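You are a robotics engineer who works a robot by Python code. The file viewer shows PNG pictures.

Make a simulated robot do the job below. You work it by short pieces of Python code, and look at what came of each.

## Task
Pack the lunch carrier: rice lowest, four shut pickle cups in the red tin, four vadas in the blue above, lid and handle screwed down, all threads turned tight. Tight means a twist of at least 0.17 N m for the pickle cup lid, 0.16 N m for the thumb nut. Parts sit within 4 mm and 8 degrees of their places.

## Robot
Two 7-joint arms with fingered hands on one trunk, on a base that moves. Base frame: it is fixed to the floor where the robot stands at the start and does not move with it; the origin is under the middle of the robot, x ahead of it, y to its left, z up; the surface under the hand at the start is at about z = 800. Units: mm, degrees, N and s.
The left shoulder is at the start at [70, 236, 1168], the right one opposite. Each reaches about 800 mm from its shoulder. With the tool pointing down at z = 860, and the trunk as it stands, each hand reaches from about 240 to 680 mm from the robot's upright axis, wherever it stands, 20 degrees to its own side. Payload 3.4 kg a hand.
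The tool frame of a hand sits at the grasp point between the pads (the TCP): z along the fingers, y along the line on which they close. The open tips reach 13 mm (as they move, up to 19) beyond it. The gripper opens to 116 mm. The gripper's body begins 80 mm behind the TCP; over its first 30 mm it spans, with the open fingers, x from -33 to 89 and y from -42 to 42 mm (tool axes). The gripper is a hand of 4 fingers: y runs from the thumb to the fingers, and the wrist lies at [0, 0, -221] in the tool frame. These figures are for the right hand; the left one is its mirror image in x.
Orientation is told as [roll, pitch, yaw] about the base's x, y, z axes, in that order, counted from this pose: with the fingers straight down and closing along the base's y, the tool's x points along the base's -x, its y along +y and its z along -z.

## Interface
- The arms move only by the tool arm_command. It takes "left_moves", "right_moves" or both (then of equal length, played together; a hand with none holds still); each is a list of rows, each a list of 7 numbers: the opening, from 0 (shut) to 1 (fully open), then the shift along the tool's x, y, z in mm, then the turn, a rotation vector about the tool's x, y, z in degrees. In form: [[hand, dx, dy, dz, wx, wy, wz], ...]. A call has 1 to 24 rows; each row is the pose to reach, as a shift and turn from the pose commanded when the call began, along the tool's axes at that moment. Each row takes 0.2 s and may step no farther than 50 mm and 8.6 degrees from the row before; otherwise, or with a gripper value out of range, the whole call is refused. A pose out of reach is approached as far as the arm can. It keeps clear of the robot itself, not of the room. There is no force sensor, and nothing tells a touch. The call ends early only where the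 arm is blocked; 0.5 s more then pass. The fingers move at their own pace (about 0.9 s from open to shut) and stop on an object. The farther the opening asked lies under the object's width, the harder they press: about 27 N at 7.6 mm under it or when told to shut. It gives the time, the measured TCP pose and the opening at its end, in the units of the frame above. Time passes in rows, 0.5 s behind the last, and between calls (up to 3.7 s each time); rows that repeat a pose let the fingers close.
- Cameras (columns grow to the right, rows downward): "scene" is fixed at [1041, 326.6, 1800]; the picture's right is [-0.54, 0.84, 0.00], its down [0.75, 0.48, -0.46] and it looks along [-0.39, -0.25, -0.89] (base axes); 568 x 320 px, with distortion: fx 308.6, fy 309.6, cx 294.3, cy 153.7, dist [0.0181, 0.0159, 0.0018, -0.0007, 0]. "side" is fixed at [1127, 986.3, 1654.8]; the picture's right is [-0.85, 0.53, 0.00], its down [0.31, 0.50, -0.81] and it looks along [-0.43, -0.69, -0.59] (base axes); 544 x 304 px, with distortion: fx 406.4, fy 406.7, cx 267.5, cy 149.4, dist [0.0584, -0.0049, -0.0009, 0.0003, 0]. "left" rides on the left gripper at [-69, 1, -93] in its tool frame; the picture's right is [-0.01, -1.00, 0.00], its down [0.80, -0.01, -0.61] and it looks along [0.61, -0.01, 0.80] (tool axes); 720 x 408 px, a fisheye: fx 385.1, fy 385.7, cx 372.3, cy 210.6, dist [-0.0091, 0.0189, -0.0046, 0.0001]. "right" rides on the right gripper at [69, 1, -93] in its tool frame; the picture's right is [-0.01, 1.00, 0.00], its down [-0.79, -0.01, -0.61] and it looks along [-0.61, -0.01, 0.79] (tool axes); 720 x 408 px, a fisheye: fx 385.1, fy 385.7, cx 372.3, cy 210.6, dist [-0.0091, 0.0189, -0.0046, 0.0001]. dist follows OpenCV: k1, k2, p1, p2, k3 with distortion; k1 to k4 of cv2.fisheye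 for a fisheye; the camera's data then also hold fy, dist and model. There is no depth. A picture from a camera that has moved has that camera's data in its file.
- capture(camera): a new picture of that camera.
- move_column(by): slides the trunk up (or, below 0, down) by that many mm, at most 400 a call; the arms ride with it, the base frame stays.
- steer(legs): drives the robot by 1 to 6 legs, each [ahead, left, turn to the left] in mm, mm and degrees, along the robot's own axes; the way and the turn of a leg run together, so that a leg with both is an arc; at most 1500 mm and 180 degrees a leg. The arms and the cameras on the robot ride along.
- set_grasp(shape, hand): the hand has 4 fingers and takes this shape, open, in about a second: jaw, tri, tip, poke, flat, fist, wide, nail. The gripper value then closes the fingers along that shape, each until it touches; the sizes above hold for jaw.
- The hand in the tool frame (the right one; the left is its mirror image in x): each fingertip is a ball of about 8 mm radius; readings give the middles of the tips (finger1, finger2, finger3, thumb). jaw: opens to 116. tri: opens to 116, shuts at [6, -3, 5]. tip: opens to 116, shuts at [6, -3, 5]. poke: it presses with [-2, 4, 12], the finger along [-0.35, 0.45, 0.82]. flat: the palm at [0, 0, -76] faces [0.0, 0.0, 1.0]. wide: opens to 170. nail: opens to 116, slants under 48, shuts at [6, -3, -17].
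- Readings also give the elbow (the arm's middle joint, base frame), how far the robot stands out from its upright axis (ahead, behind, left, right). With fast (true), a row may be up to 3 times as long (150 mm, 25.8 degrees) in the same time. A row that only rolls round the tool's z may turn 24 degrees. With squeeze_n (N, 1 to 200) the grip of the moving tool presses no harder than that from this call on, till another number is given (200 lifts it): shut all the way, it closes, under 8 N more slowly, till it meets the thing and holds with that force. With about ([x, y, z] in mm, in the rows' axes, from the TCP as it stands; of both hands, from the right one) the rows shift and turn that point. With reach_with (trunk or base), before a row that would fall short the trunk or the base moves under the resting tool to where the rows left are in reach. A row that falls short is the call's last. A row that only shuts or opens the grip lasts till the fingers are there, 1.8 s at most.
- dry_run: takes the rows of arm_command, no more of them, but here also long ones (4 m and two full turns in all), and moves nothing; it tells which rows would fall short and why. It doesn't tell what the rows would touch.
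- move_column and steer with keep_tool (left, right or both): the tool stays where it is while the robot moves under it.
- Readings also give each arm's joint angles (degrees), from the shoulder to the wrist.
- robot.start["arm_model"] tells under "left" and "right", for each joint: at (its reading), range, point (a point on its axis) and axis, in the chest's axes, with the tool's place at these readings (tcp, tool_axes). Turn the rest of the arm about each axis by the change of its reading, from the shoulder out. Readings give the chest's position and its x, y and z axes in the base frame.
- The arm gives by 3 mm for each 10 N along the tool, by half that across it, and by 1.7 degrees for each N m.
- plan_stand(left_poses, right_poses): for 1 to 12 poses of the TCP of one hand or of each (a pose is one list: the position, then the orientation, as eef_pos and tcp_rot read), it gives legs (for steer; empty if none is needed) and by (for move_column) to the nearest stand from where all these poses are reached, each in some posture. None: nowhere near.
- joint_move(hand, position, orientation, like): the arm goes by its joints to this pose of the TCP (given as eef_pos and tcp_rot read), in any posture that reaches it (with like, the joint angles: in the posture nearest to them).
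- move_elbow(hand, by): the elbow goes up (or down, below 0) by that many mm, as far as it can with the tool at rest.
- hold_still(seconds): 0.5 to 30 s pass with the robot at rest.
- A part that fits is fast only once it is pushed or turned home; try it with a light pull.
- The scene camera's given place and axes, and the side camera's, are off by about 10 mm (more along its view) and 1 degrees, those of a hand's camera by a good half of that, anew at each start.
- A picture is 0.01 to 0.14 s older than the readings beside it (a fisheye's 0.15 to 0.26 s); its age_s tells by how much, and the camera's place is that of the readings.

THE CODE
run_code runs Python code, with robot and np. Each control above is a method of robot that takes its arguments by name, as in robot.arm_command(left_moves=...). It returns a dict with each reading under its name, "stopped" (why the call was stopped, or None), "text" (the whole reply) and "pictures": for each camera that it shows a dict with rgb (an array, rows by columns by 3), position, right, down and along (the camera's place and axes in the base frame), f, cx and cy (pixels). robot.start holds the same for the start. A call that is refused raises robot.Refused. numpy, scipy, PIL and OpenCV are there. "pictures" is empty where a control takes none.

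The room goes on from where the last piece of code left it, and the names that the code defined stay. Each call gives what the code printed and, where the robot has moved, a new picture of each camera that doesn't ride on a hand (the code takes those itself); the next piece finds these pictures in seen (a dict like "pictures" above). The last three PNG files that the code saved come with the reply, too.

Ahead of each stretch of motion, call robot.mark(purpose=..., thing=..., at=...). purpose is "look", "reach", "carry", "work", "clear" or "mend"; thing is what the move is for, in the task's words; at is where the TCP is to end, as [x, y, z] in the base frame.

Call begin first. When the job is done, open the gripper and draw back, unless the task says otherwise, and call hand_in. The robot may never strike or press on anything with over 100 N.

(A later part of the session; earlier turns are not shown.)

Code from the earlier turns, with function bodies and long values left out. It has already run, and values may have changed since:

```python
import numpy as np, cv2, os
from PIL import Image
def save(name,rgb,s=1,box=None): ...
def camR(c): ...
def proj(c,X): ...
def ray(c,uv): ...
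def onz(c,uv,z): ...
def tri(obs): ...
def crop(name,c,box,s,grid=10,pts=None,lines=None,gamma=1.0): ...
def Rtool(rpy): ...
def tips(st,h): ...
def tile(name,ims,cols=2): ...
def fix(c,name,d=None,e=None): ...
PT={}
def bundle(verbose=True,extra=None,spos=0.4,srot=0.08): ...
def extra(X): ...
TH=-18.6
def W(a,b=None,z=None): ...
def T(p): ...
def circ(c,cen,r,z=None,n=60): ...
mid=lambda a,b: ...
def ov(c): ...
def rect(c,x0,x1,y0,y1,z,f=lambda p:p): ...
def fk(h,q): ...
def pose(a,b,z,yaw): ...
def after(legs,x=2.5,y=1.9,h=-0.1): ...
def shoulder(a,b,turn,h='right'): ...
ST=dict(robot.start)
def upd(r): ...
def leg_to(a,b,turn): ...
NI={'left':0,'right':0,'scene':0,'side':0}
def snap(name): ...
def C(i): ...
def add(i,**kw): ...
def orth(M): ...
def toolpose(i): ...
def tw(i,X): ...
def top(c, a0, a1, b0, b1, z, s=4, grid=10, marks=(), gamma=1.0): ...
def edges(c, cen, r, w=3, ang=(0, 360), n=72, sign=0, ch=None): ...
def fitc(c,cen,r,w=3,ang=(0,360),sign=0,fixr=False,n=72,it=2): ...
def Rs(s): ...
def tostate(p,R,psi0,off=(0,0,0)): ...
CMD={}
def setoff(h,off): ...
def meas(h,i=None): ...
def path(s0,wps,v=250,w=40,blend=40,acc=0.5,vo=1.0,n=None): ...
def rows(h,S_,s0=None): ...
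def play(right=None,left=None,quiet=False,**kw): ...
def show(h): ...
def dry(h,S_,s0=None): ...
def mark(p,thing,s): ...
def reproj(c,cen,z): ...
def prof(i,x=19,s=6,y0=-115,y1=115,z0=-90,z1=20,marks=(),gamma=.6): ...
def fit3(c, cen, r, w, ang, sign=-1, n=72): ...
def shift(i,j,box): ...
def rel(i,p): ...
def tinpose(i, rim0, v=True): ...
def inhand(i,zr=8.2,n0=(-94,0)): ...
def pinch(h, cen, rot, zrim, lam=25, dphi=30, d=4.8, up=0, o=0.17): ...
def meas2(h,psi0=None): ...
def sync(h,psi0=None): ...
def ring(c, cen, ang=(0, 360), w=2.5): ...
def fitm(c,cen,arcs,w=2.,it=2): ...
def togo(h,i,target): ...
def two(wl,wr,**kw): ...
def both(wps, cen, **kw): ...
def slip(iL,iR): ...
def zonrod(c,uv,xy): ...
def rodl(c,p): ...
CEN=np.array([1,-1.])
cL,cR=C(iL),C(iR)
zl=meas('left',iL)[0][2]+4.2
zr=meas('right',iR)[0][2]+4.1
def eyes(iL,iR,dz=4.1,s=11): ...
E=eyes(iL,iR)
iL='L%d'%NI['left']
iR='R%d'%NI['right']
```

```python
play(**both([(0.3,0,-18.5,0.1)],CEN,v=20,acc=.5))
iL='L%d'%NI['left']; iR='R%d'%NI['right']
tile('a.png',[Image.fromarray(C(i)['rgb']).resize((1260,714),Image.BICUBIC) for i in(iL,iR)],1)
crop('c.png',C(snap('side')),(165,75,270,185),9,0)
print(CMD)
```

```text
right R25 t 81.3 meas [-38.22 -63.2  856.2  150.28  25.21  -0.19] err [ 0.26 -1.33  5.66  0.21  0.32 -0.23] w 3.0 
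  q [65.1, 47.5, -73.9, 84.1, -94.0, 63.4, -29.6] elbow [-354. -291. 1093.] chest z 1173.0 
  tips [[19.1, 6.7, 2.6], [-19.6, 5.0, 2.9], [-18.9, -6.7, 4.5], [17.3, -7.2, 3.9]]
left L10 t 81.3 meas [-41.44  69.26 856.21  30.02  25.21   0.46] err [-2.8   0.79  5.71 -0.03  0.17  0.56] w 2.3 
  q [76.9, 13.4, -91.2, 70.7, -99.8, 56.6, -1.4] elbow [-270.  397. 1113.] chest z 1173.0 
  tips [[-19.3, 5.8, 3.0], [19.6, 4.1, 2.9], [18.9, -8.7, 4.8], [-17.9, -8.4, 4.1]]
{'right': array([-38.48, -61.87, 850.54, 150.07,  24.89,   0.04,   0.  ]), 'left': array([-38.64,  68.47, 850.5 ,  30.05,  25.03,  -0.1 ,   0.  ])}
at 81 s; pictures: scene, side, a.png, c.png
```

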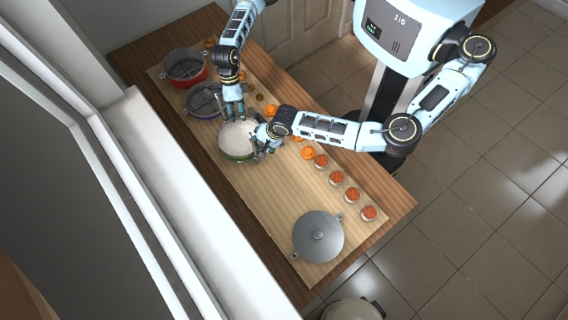

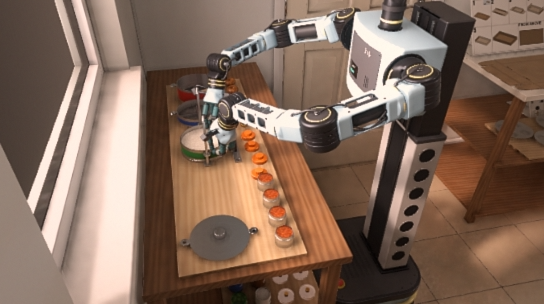

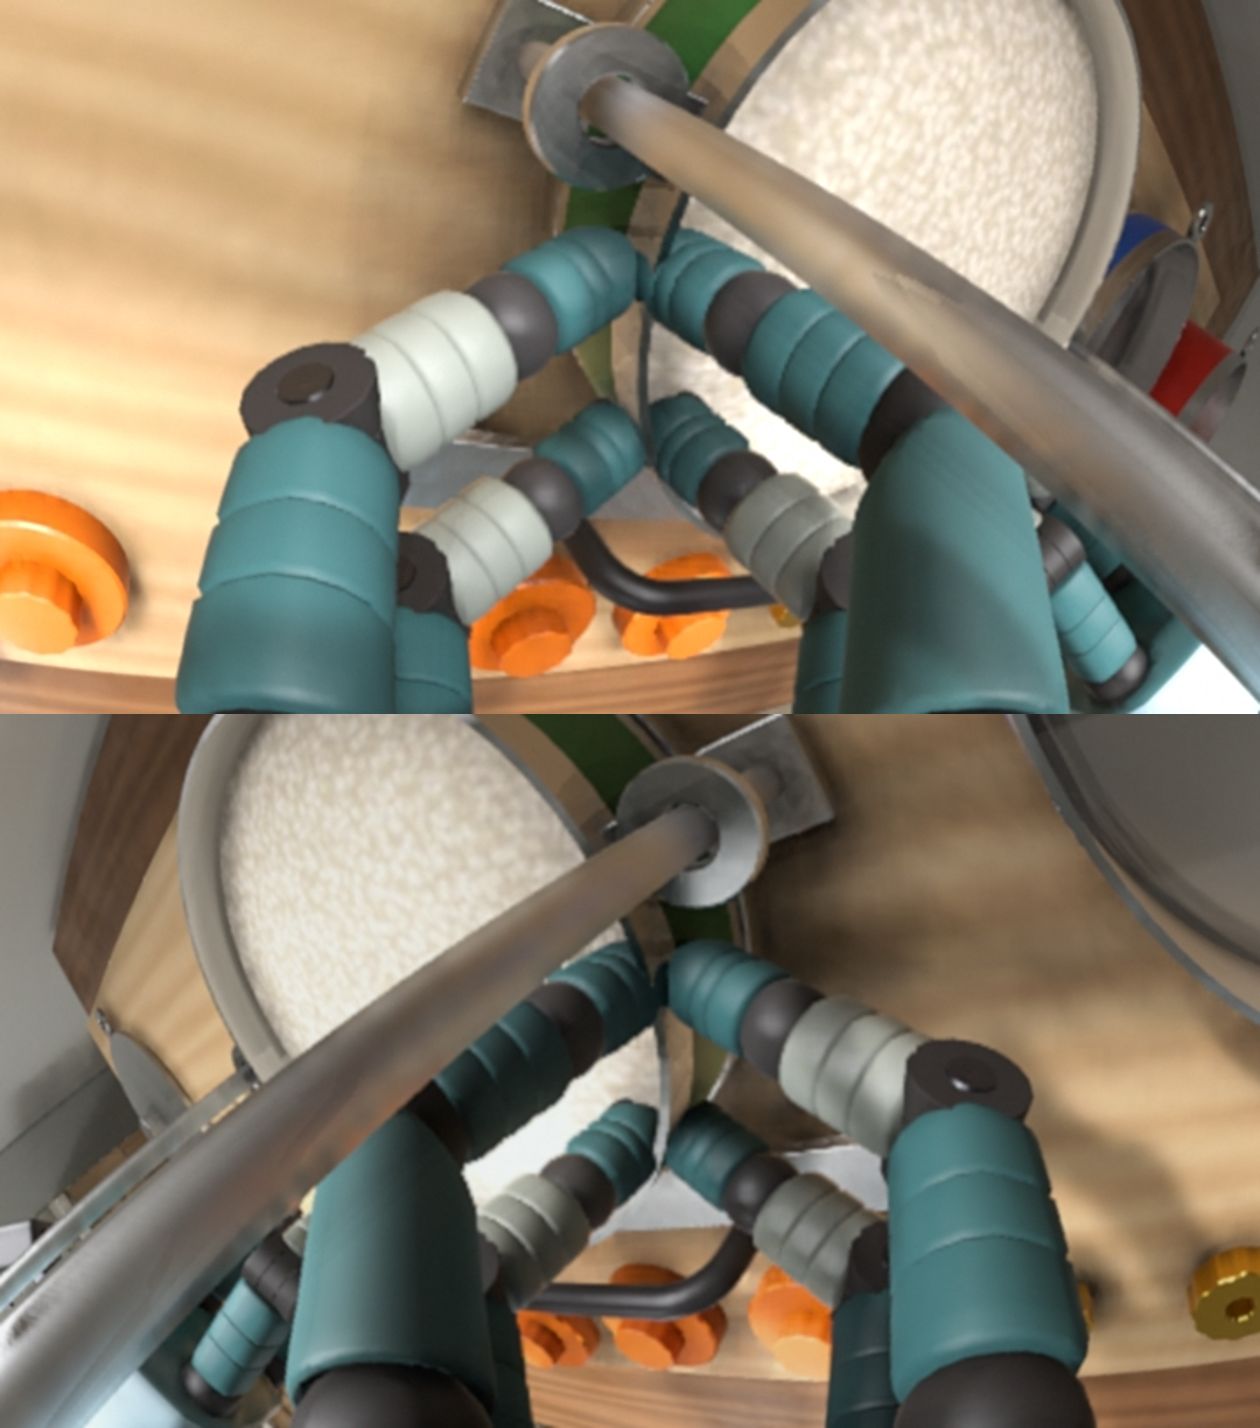

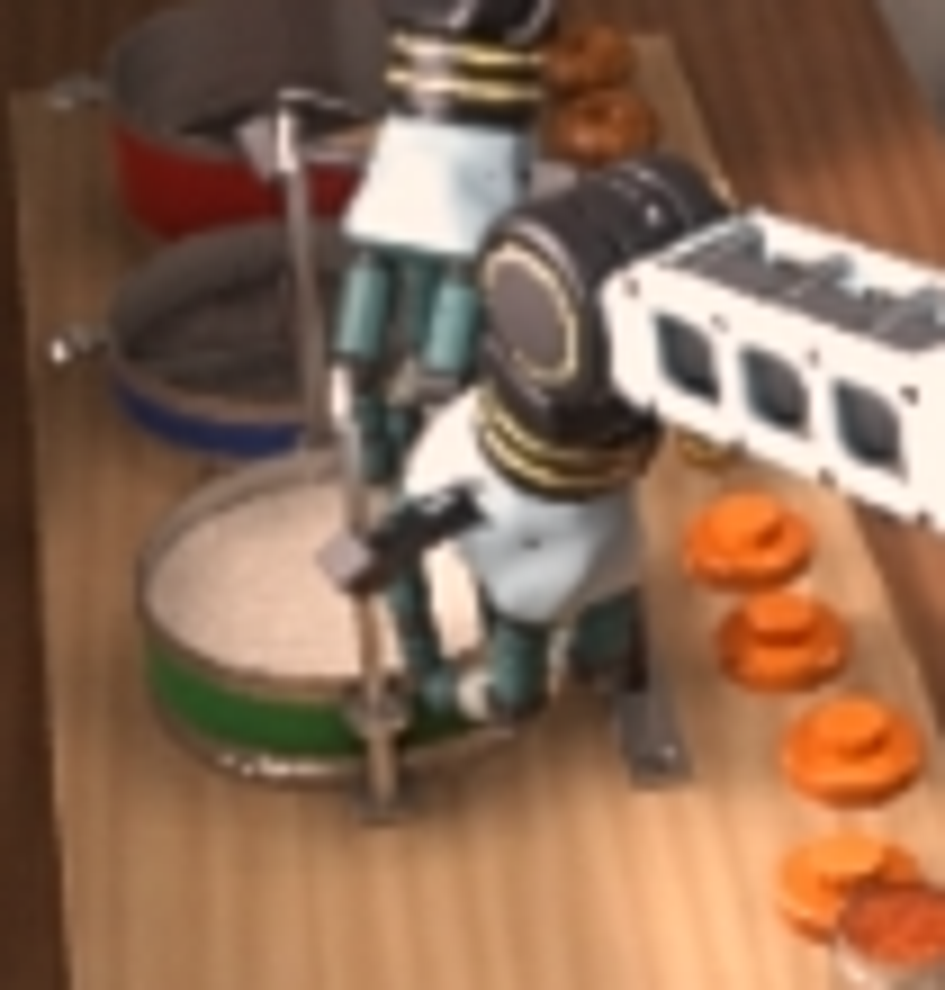

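```python
crop('a.png',C('L3'),(570,70,690,230),8,0,gamma=.6)
crop('b.png',C('R13'),(0,0,70,50),12,0,gamma=.7)
tile('c.png',[crop(None,C('L9'),(240,0,400,160),5,0,gamma=.7),crop(None,C('L10'),(240,0,400,160),5,0,gamma=.7),crop(None,C('R24'),(340,0,500,160),5,0,gamma=.7),crop(None,C('R25'),(340,0,500,160),5,0,gamma=.7)])
```

```text
at 81 s; pictures: a.png, b.png, c.png
```

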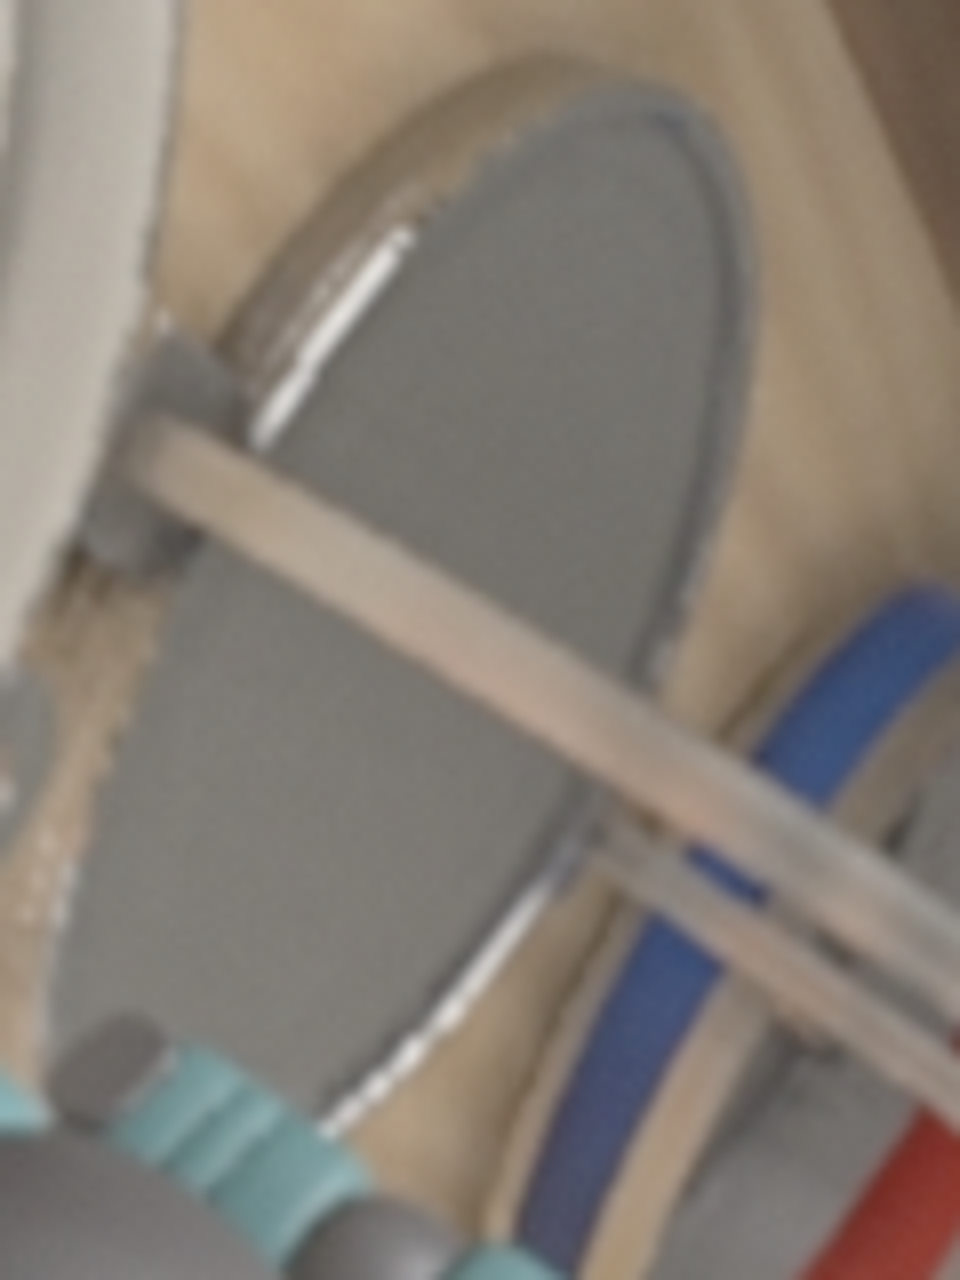

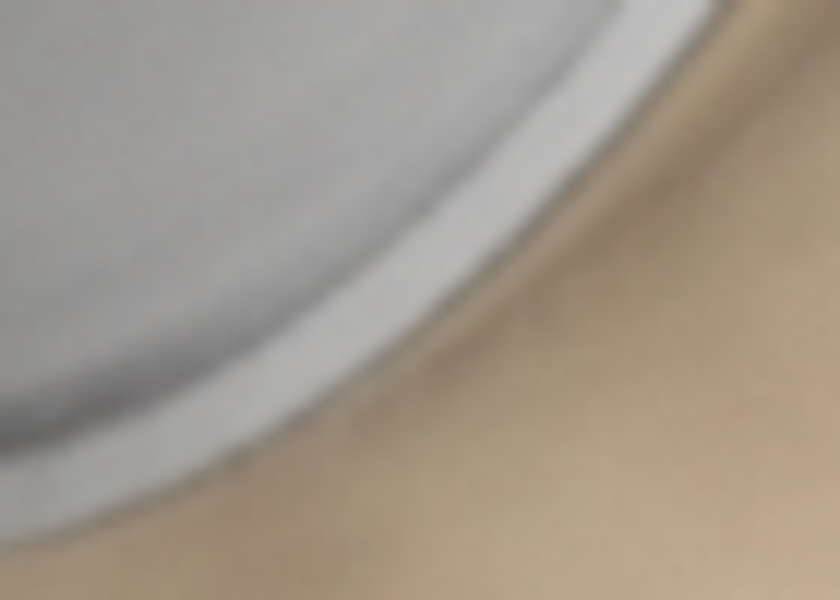

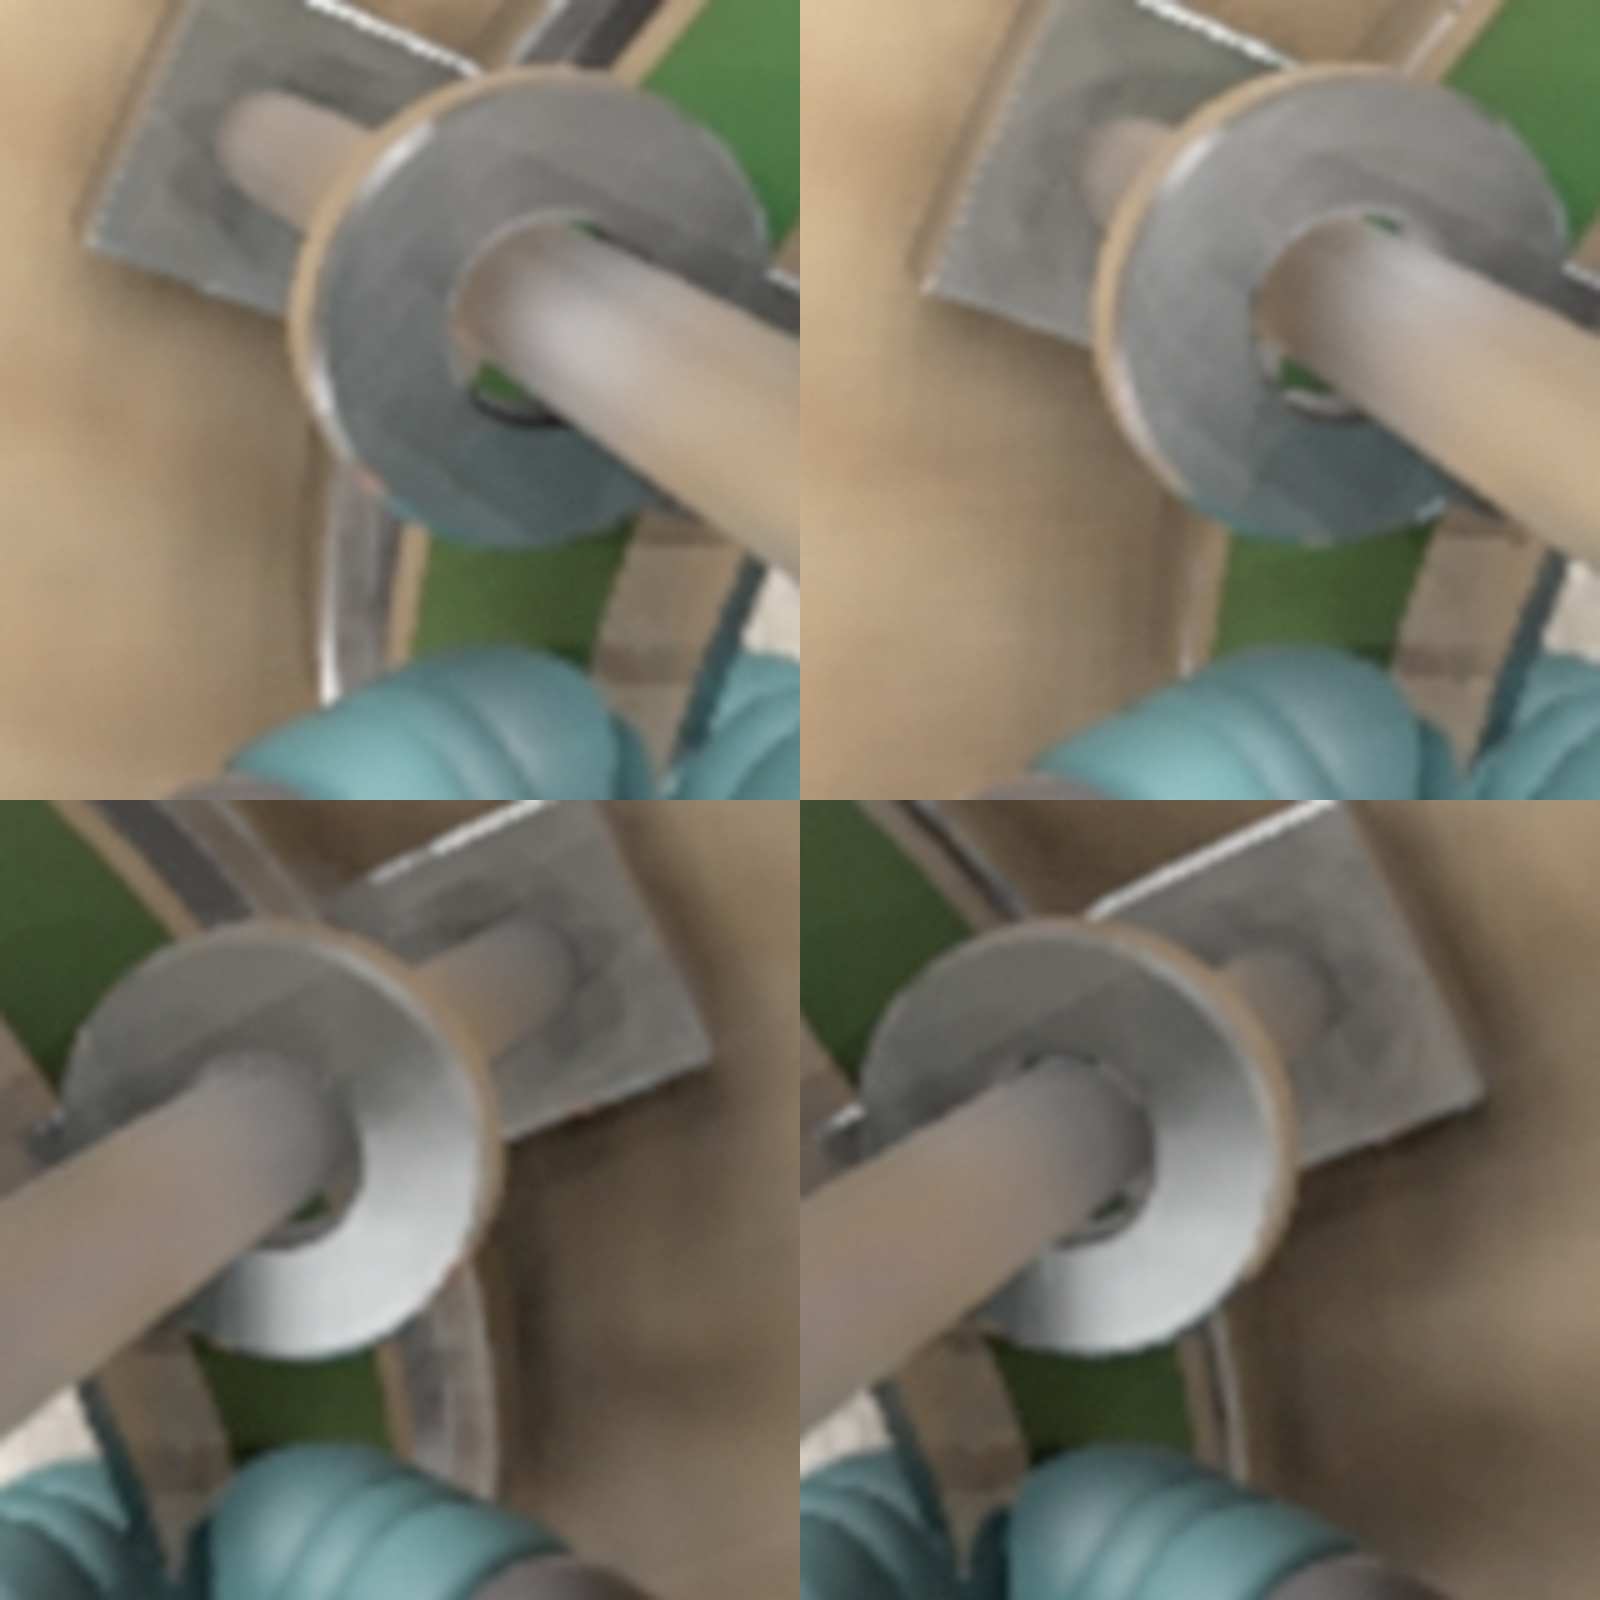

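```python
S,D=C('S0'),C('D0')
print('wall foot',T(onz(S,[(284,69.5),(306,56.5),(337,38.5)],0)),T(onz(D,[(312,168.5),(354,162.5)],0)))
for uv in [(215,2),(106,54)]: print(T(onz(S,uv,800)))
save('a.png',S['rgb'],2.5); 
c=C('R0')
for z in(877,879): print(z,fitc(c,reproj(c,(-9,-389,878),z),80,3,(170,290)))
print(T(PT['red_n']),T(PT['red_f']),T(PT['blue_n']),T(PT['blue_f']))
```

```text
wall foot [[ -745.01  -755.1      0.  ]
 [ -954.3   -750.51     0.  ]
 [-1264.07  -740.81     0.  ]] [[-703.4  -763.53    0.  ]
 [-993.32 -762.6     0.  ]]
[[-327.5  -700.44  800.  ]]
[[ 202.08 -709.64  800.  ]]
877 (array([  -6.4 , -389.85,  877.  ]), np.float64(82.01), 0.12, 72)
879 (array([  -8.42, -388.45,  879.  ]), np.float64(81.44), 0.11, 72)
[-102.7  -388.44  874.54] [  86.14 -388.31  874.55] [ -90.52 -221.06  842.64] [  96.84 -220.73  842.58]
at 81 s; pictures: a.png
```

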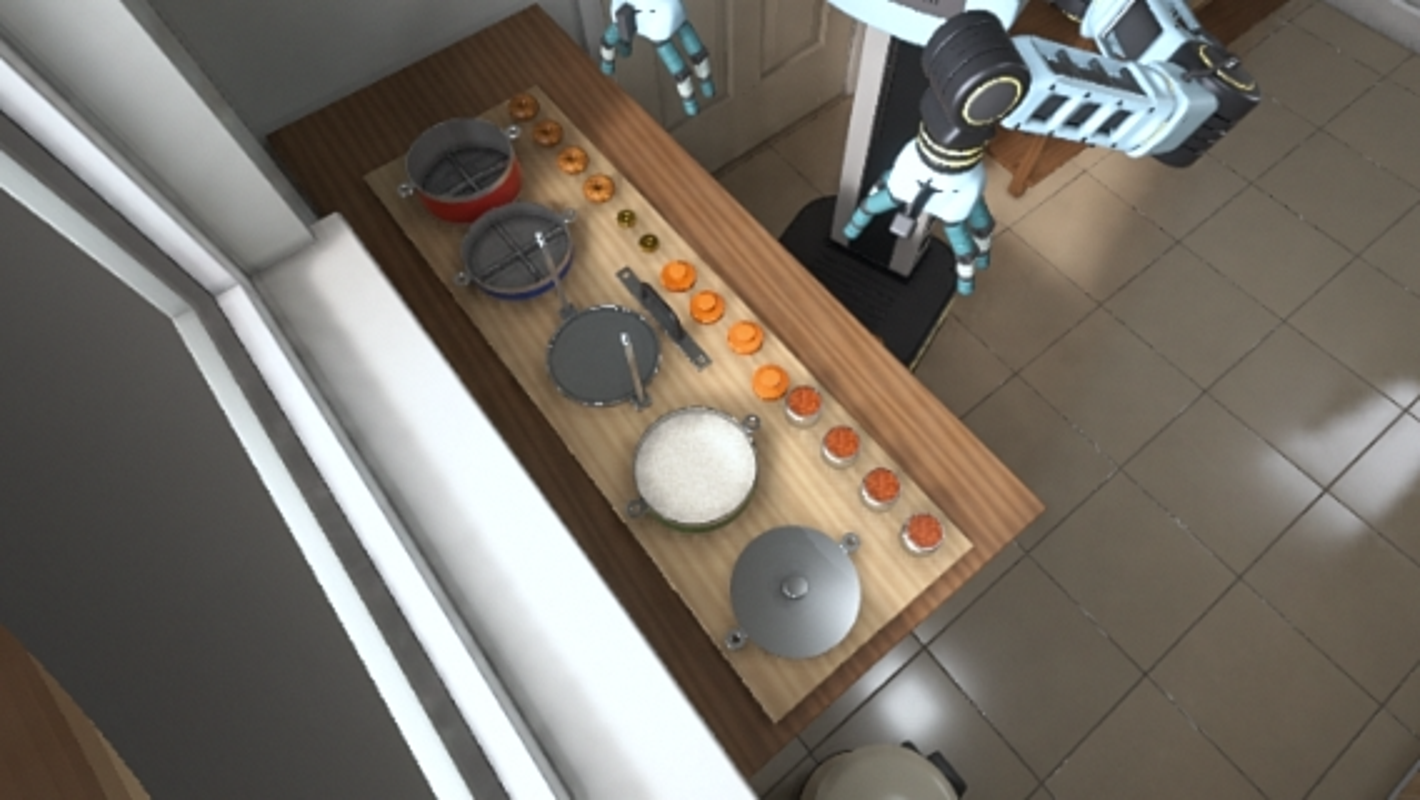

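```python
def retreat(h,o,wps,dz=3.5,**kw):
    g=CMD[h].copy(); g[2]+=dz; g[6]=o
    return g
def dry2(P2):
    N=max(len(x) for x in P2.values()); idx=np.unique(np.linspace(0,N-1,min(24,N)).round().astype(int))
    t=robot.dry_run(**{h+'_moves':rows(h,np.array(x)[np.minimum(idx,len(x)-1)]) for h,x in P2.items()})['text']; print('dry',t.split('\n')[0]); return 'every row' in t
mark('clear','rice tin',(-110,-150,960))
gl=retreat('left',.16,None); gr=retreat('right',.11,None)
play(left=[gl,gl],right=[gr,gr],quiet=True)
ul=np.array([-.5,.866]); ur=np.array([-.5,-.866])
P2=two([(*(gl[:2]+ul*8),gl[2]+30),(*(gl[:2]+ul*35),gl[2]+65,None,None,None,.2)],[(*(gr[:2]+ur*8),gr[2]+30),(*(gr[:2]+ur*35),gr[2]+65,None,None,None,.2)],v=100,blend=15)
play(**P2)
iL='L%d'%NI['left']; iR='R%d'%NI['right']
tile('a.png',[Image.fromarray(C(i)['rgb']).resize((1260,714),Image.BICUBIC) for i in(iL,iR)],1)
cL,cR=C(iL),C(iR)
print(fitm(cL,(0,0,863.5),[(78,(100,135),-1),(80,(-75,-20),0),(80,(-112,-80),0)],3,3),fitm(cR,(0,0,863.5),[(78,(225,260),-1),(80,(20,75),0),(80,(80,112),0)],3,3))
tile('b.png',[top(c,-100,100,-110,110,863.5,3.5,10,[(0,0,80)]) for c in(cL,cR)])
```

```text
right R26 t 84.3 meas [-53.99 -93.57 918.6  150.1   25.21  -0.01] err [ 1.99 -1.39 -0.45  0.03  0.32 -0.05] w 33.9 
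  q [70.5, 56.2, -72.1, 92.5, -89.1, 69.4, -28.4] elbow [-376. -319. 1119.] chest z 1170.1 
  tips [[19.3, 25.4, 3.7], [-18.9, 25.0, 5.9], [-18.4, -24.8, 5.6], [17.8, -24.9, 5.0]]
left L11 t 84.3 meas [-57.83  98.91 919.42  29.93  25.08  -0.05] err [-1.7   0.13  0.42 -0.13  0.04  0.05] w 21.8 
  q [84.7, 22.7, -90.8, 85.0, -96.3, 61.7, 3.6] elbow [-273.  440. 1146.] chest z 1170.1 
  tips [[-18.9, 18.7, 4.6], [19.1, 19.2, 4.7], [19.8, -20.5, 4.9], [-18.9, -19.3, 4.4]]
(array([ -2.17,   1.91, 864.62]), 0.2, 105) (array([ -0.53,   1.61, 863.74]), 0.15, 97)
at 84 s; pictures: scene, side, a.png, b.png
```

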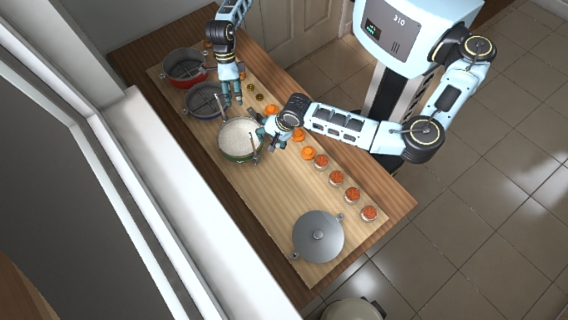

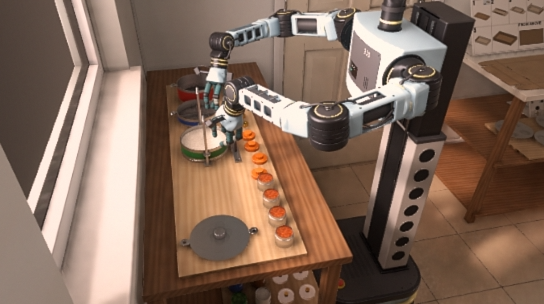

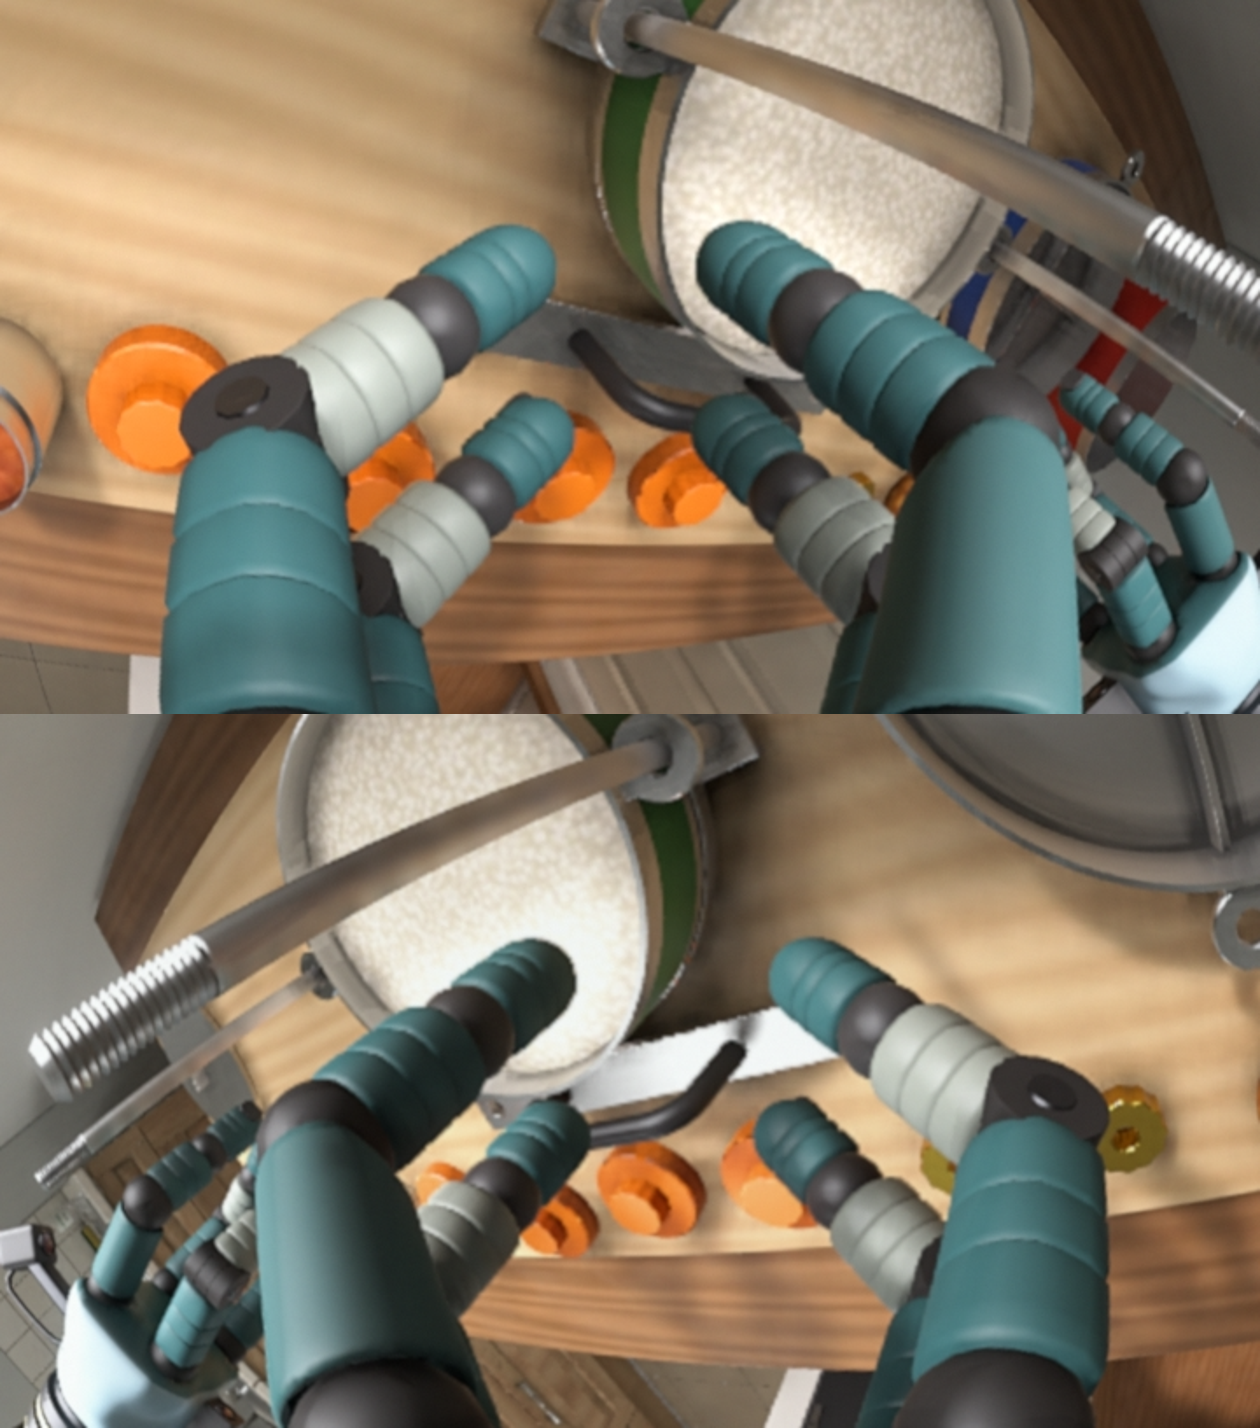

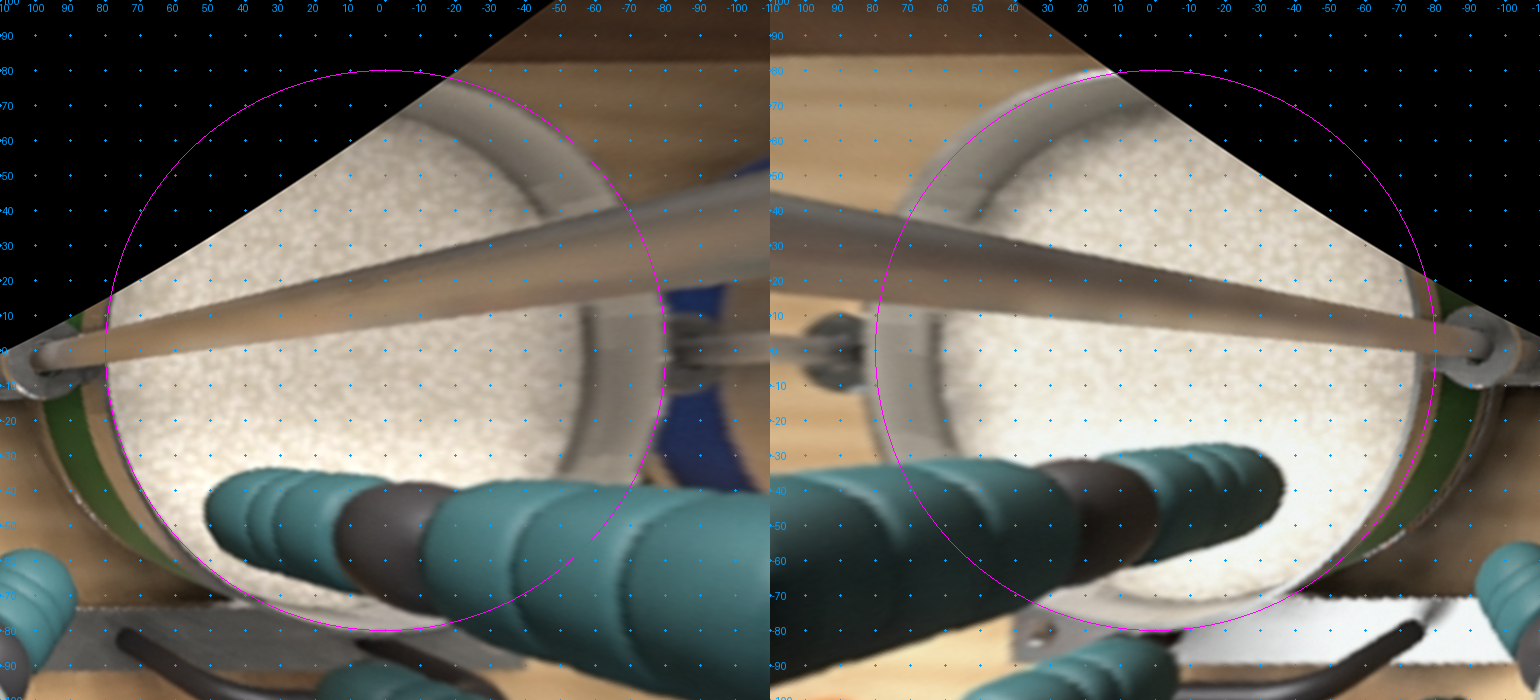

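```python
mark('clear','rice tin',(-130,105,940))
play(left=path(CMD['left'],[(-130,105,940)],v=160,acc=.35),quiet=True)
mark('reach','red tin',(-8.5,-388.5,857))
def drive(a,b,turn):
    x0=np.array(ST['robot x, y, heading']); lg=leg_to(a,b,turn); r=upd(robot.steer(legs=[lg])); x1=np.array(ST['robot x, y, heading'])
    print(lg,r['stopped'],'now at',T([x1[0],x1[1],0])[:2],x1[2]-TH,ST['stands out'])
    for h in('left','right'): sync(h,CMD[h][3]+x1[2]-x0[2])
    print(CMD)
drive(-608,-140,0)
setoff('right',(0,0,0))
S_=path(CMD['right'],[(-20,-385,930,150,5,0,.9),(-8.5,-388.5,912,150,0,0,1)],v=100,w=30,blend=20,vo=.7); dry('right',np.vstack([S_,[[-8.5,-388.5,862,150,0,0,1]]]))
play(right=S_)
i='R%d'%NI['right']; c=C(i); save('a.png',c['rgb'],2)
top(c,-125,105,-490,-290,878.5,5,10,[(-8.5,-388.5,80)]).save('b.png')
```

```text
[1.0, -270.3, 0.7] None now at [-615.34 -136.71] -0.09999999999999787 [617.0, 263.0, 407.0, 520.0]
{'right': array([ -55.29, -354.79,  918.04,  150.71,   25.21,   -0.13,    0.2 ]), 'left': array([-134.46, -155.12,  940.69,   30.51,   24.93,   -0.09,    0.2 ])}
dry right every row is in reach
right fingertips at the last pose, as now bent (base frame): [[557.0, -510.0, 858.0], [532.0, -482.0, 857.0], [569.0, -449.0, 857.0], [594.0, -476.0, 857.0]]
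right R28 t 90.5 meas [  -6.63 -388.88  911.22  149.96    0.12    0.32] err [ 1.87 -0.38 -0.78 -0.04  0.12  0.32] w 166.7 
  q [81.5, 32.7, -81.0, 59.8, -98.6, 89.8, -33.5] elbow [-296. -494. 1138.] chest z 1170.0 
  tips [[18.7, 93.3, -12.2], [-19.2, 91.5, -12.4], [-19.0, -93.9, -13.2], [18.6, -93.4, -11.8]]
at 91 s; pictures: scene, side, a.png, b.png
```

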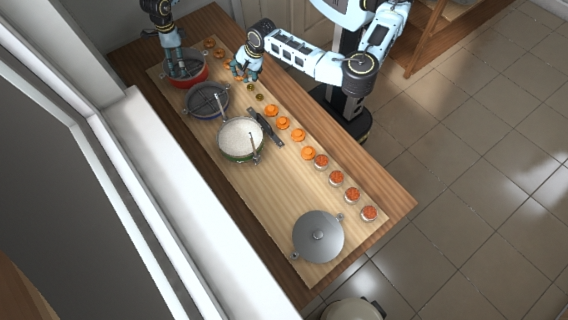

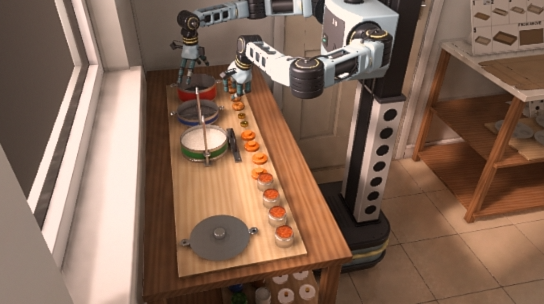

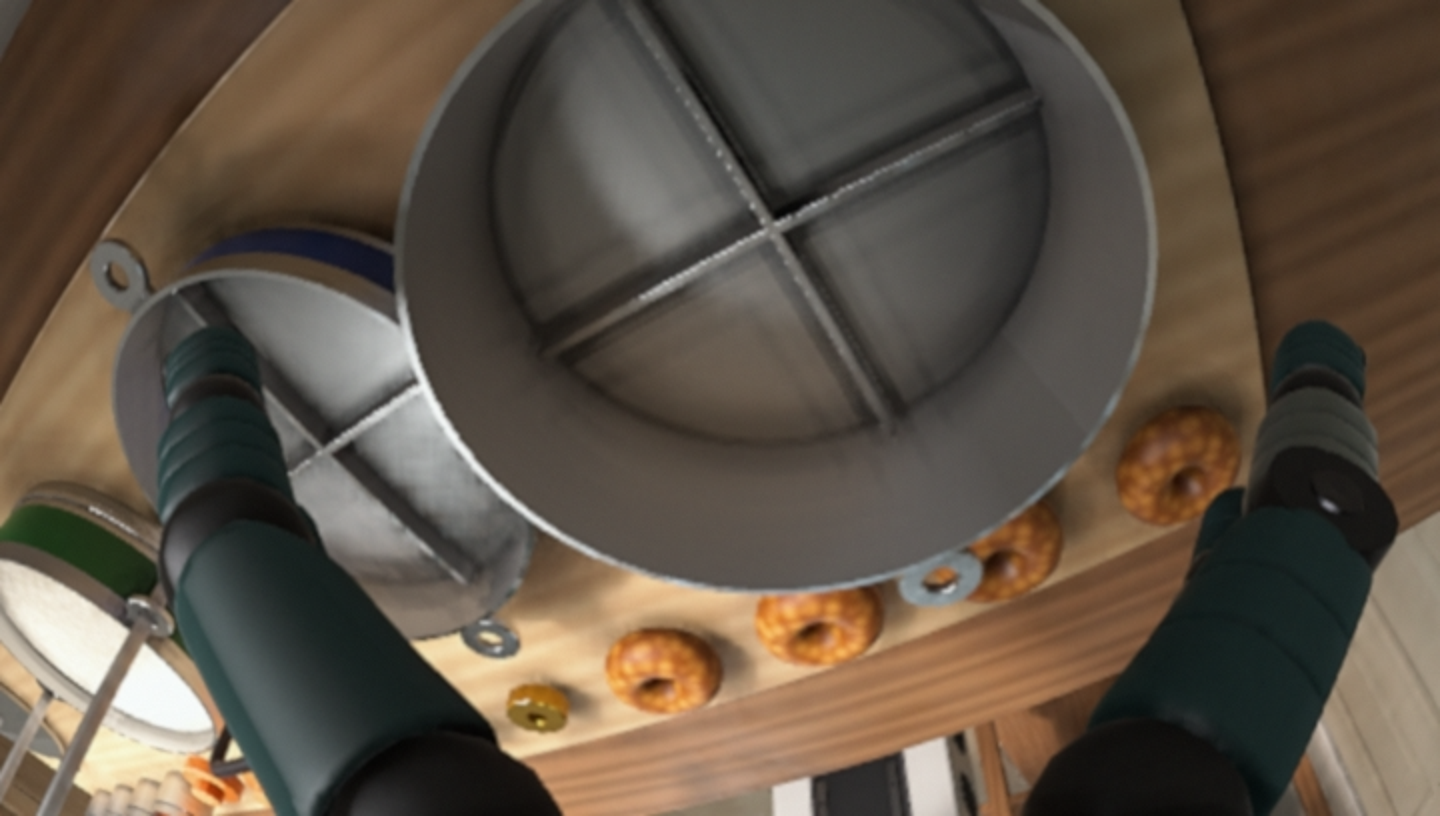

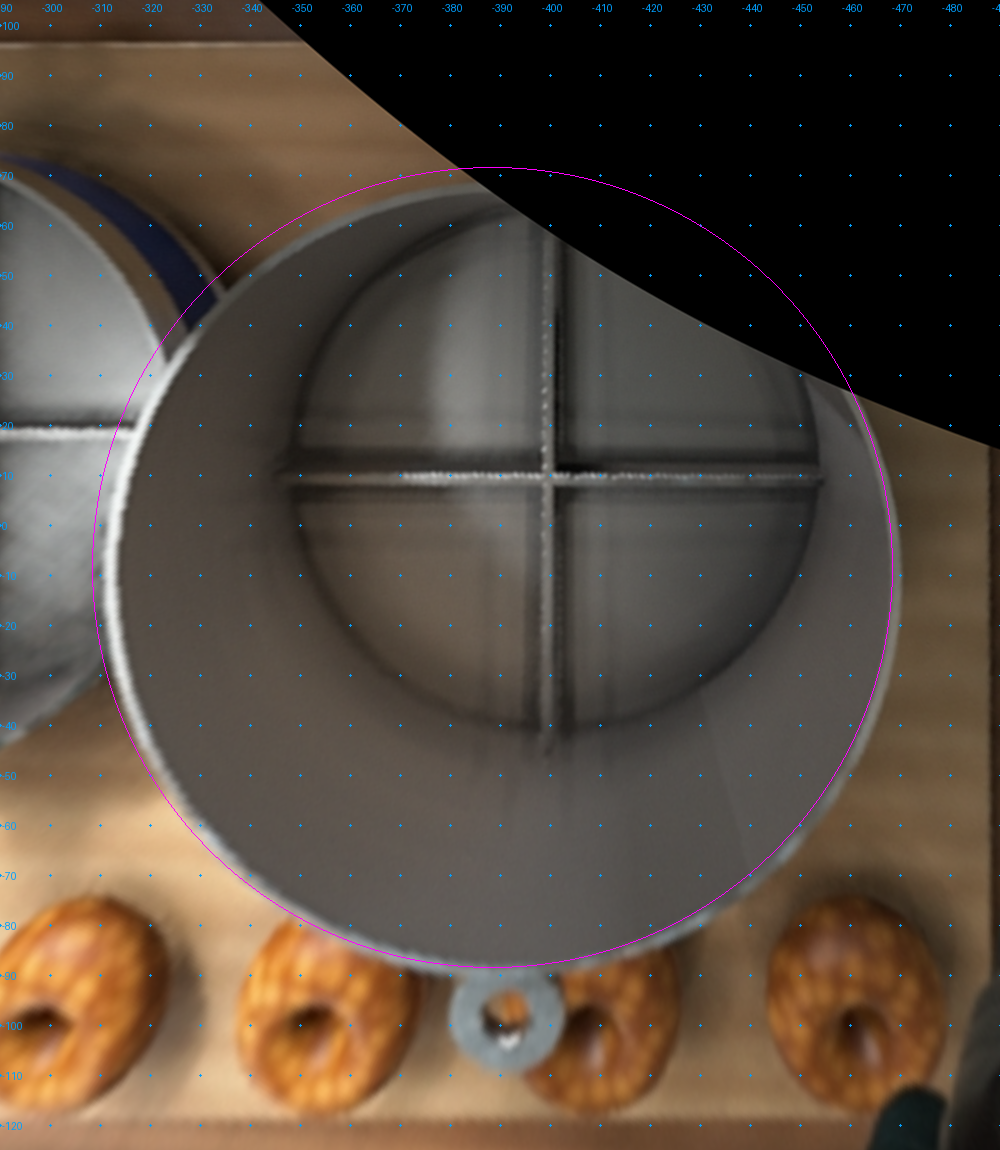

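```python
iRed=i
f=fitm(c,(-11.5,-390.3,877.5),[(80,(50,170),0),(80,(190,290),0)],2,3); print(f, 'floor',fitc(c,reproj(c,(11,-401.3,878.5),815.6),77.7,3,(60,290)))
e=reproj(c,(-97.7,-391.3,878.5),f[0][2]-4); print(e,np.degrees(np.arctan2(*(f[0]-e)[1::-1])))
t=togo('right',i,[f[0][0],f[0][1],f[0][2]-14.5,150,0,0,1]); print(t)
mark('reach','red tin',t)
play(right=path(CMD['right'],[t+[0,0,15,0,0,0,0],t],v=90,blend=8,acc=.4),quiet=True)
g=CMD['right'].copy(); S_=[]
for o in (.9,.72,.72): g[6]=o; S_.append(g.copy())
mark('work','red tin',(-36,-394,863))
S_=np.vstack([S_,path(g,[(g[0]-26,g[1]-4,None,g[3]-90.8)],v=60,w=38)])
play(right=S_)
i='R%d'%NI['right']; c=C(i); m=meas('right',i)[0]
top(c,-150,80,-505,-285,m[2]+13,4.5,10,[(m[0],m[1],80)]).save('b.png')
```

```text
(array([ -11.19, -390.38,  877.98]), 0.1, 72) floor (array([ -11.84, -392.  ,  815.6 ]), np.float64(76.75), 0.29, 65)
[-103.12 -390.22  873.98] -0.10078612940898421
[ -13.06 -390.    864.26  150.04   -0.12   -0.32    1.  ]
right R29 t 96.2 meas [ -37.23 -392.55  865.73   59.74   -0.01   -0.11] err [1.84 1.45 1.47 0.5  0.11 0.21] w 163.0 
  q [73.5, 38.6, -78.2, 70.1, -102.5, 86.7, 60.6] elbow [-317. -519. 1111.] chest z 1170.0 
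  tips [[18.8, 87.5, -9.3], [-19.1, 87.4, -9.7], [-18.8, -89.4, -10.7], [19.4, -89.7, -9.3]]
at 96 s; pictures: scene, side, b.png
```

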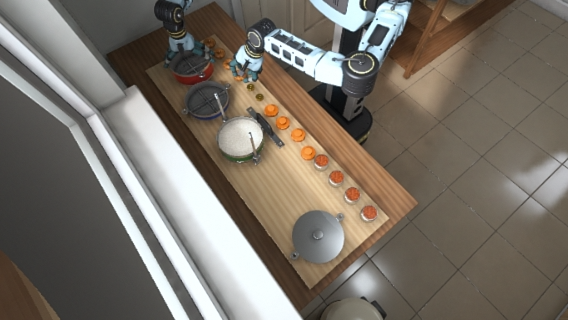

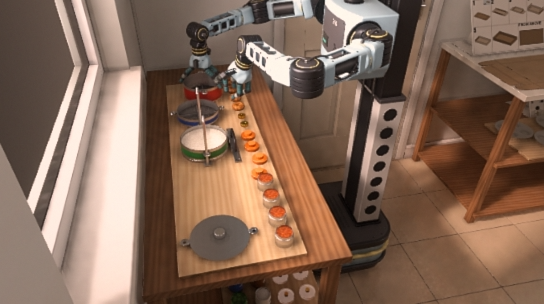

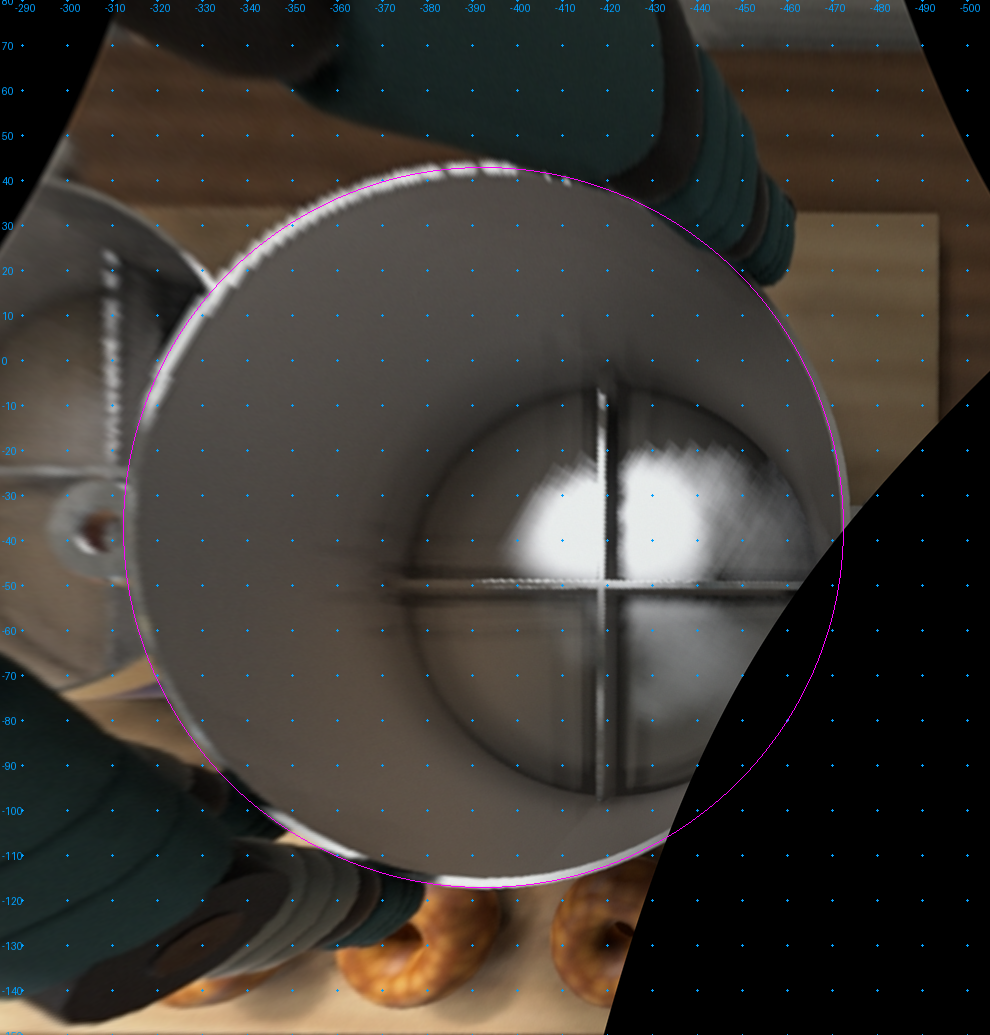

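```python
TIN=np.array([-37.5,-393.3]); ZR=878.3
setoff('right',(0,0,5.6))
hr=pinch('right',TIN,-.4,ZR,d=8,up=36,o=.17); hl=pinch('left',TIN,-.4,ZR,d=8,up=36,o=.24)
mark('reach','red tin',pinch('right',TIN,-.4,ZR,d=8))
g=CMD['right'].copy(); g[6]=1
Sr=np.vstack([[g],path(g,[(None,None,900,64,None,None,.9),(-50,-420,918,110,12,0,.3),hr],v=160,w=40,blend=20,vo=.9)])
Sl=path(CMD['left'],[(-110,-260,935),hl],v=120,w=35,blend=60,n=len(Sr))
print(len(Sr))
if dry2(dict(right=Sr,left=Sl)):
    play(right=Sr,left=Sl); print(ST['stands out'])
    iL='L%d'%NI['left']; iR='R%d'%NI['right']; cL,cR=C(iL),C(iR)
    tile('b.png',[top(c,-135,60,-505,-280,ZR,3.6,10,[(TIN[0],TIN[1],80)]) for c in(cL,cR)])
```

```text
16
dry every row is in reach
right R30 t 100.0 meas [ -74.62 -458.26  903.62  149.72   24.89    0.1 ] err [ 1.54  0.93  1.77  0.12 -0.11  0.1 ] w 30.5 
  q [66.1, 68.5, -70.4, 90.3, -82.2, 68.2, -42.9] elbow [-422. -615. 1128.] chest z 1171.7 
  tips [[18.6, 22.4, 3.8], [-19.6, 22.7, 4.3], [-18.7, -22.3, 4.9], [18.9, -23.0, 4.3]]
left L13 t 100.0 meas [ -75.16 -327.31  902.08   29.73   24.9     0.03] err [ 0.07 -0.44  0.23  0.13 -0.1   0.03] w 25.9 
  q [82.0, -10.5, -90.7, 54.3, -99.3, 61.1, 5.5] elbow [-279.   21. 1135.] chest z 1171.7 
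  tips [[-19.8, 22.1, 4.8], [18.6, 21.3, 5.3], [19.4, -21.2, 5.0], [-18.4, -22.1, 5.1]]
[596.0, 263.0, 295.0, 547.0]
at 100 s; pictures: scene, side, b.png
```

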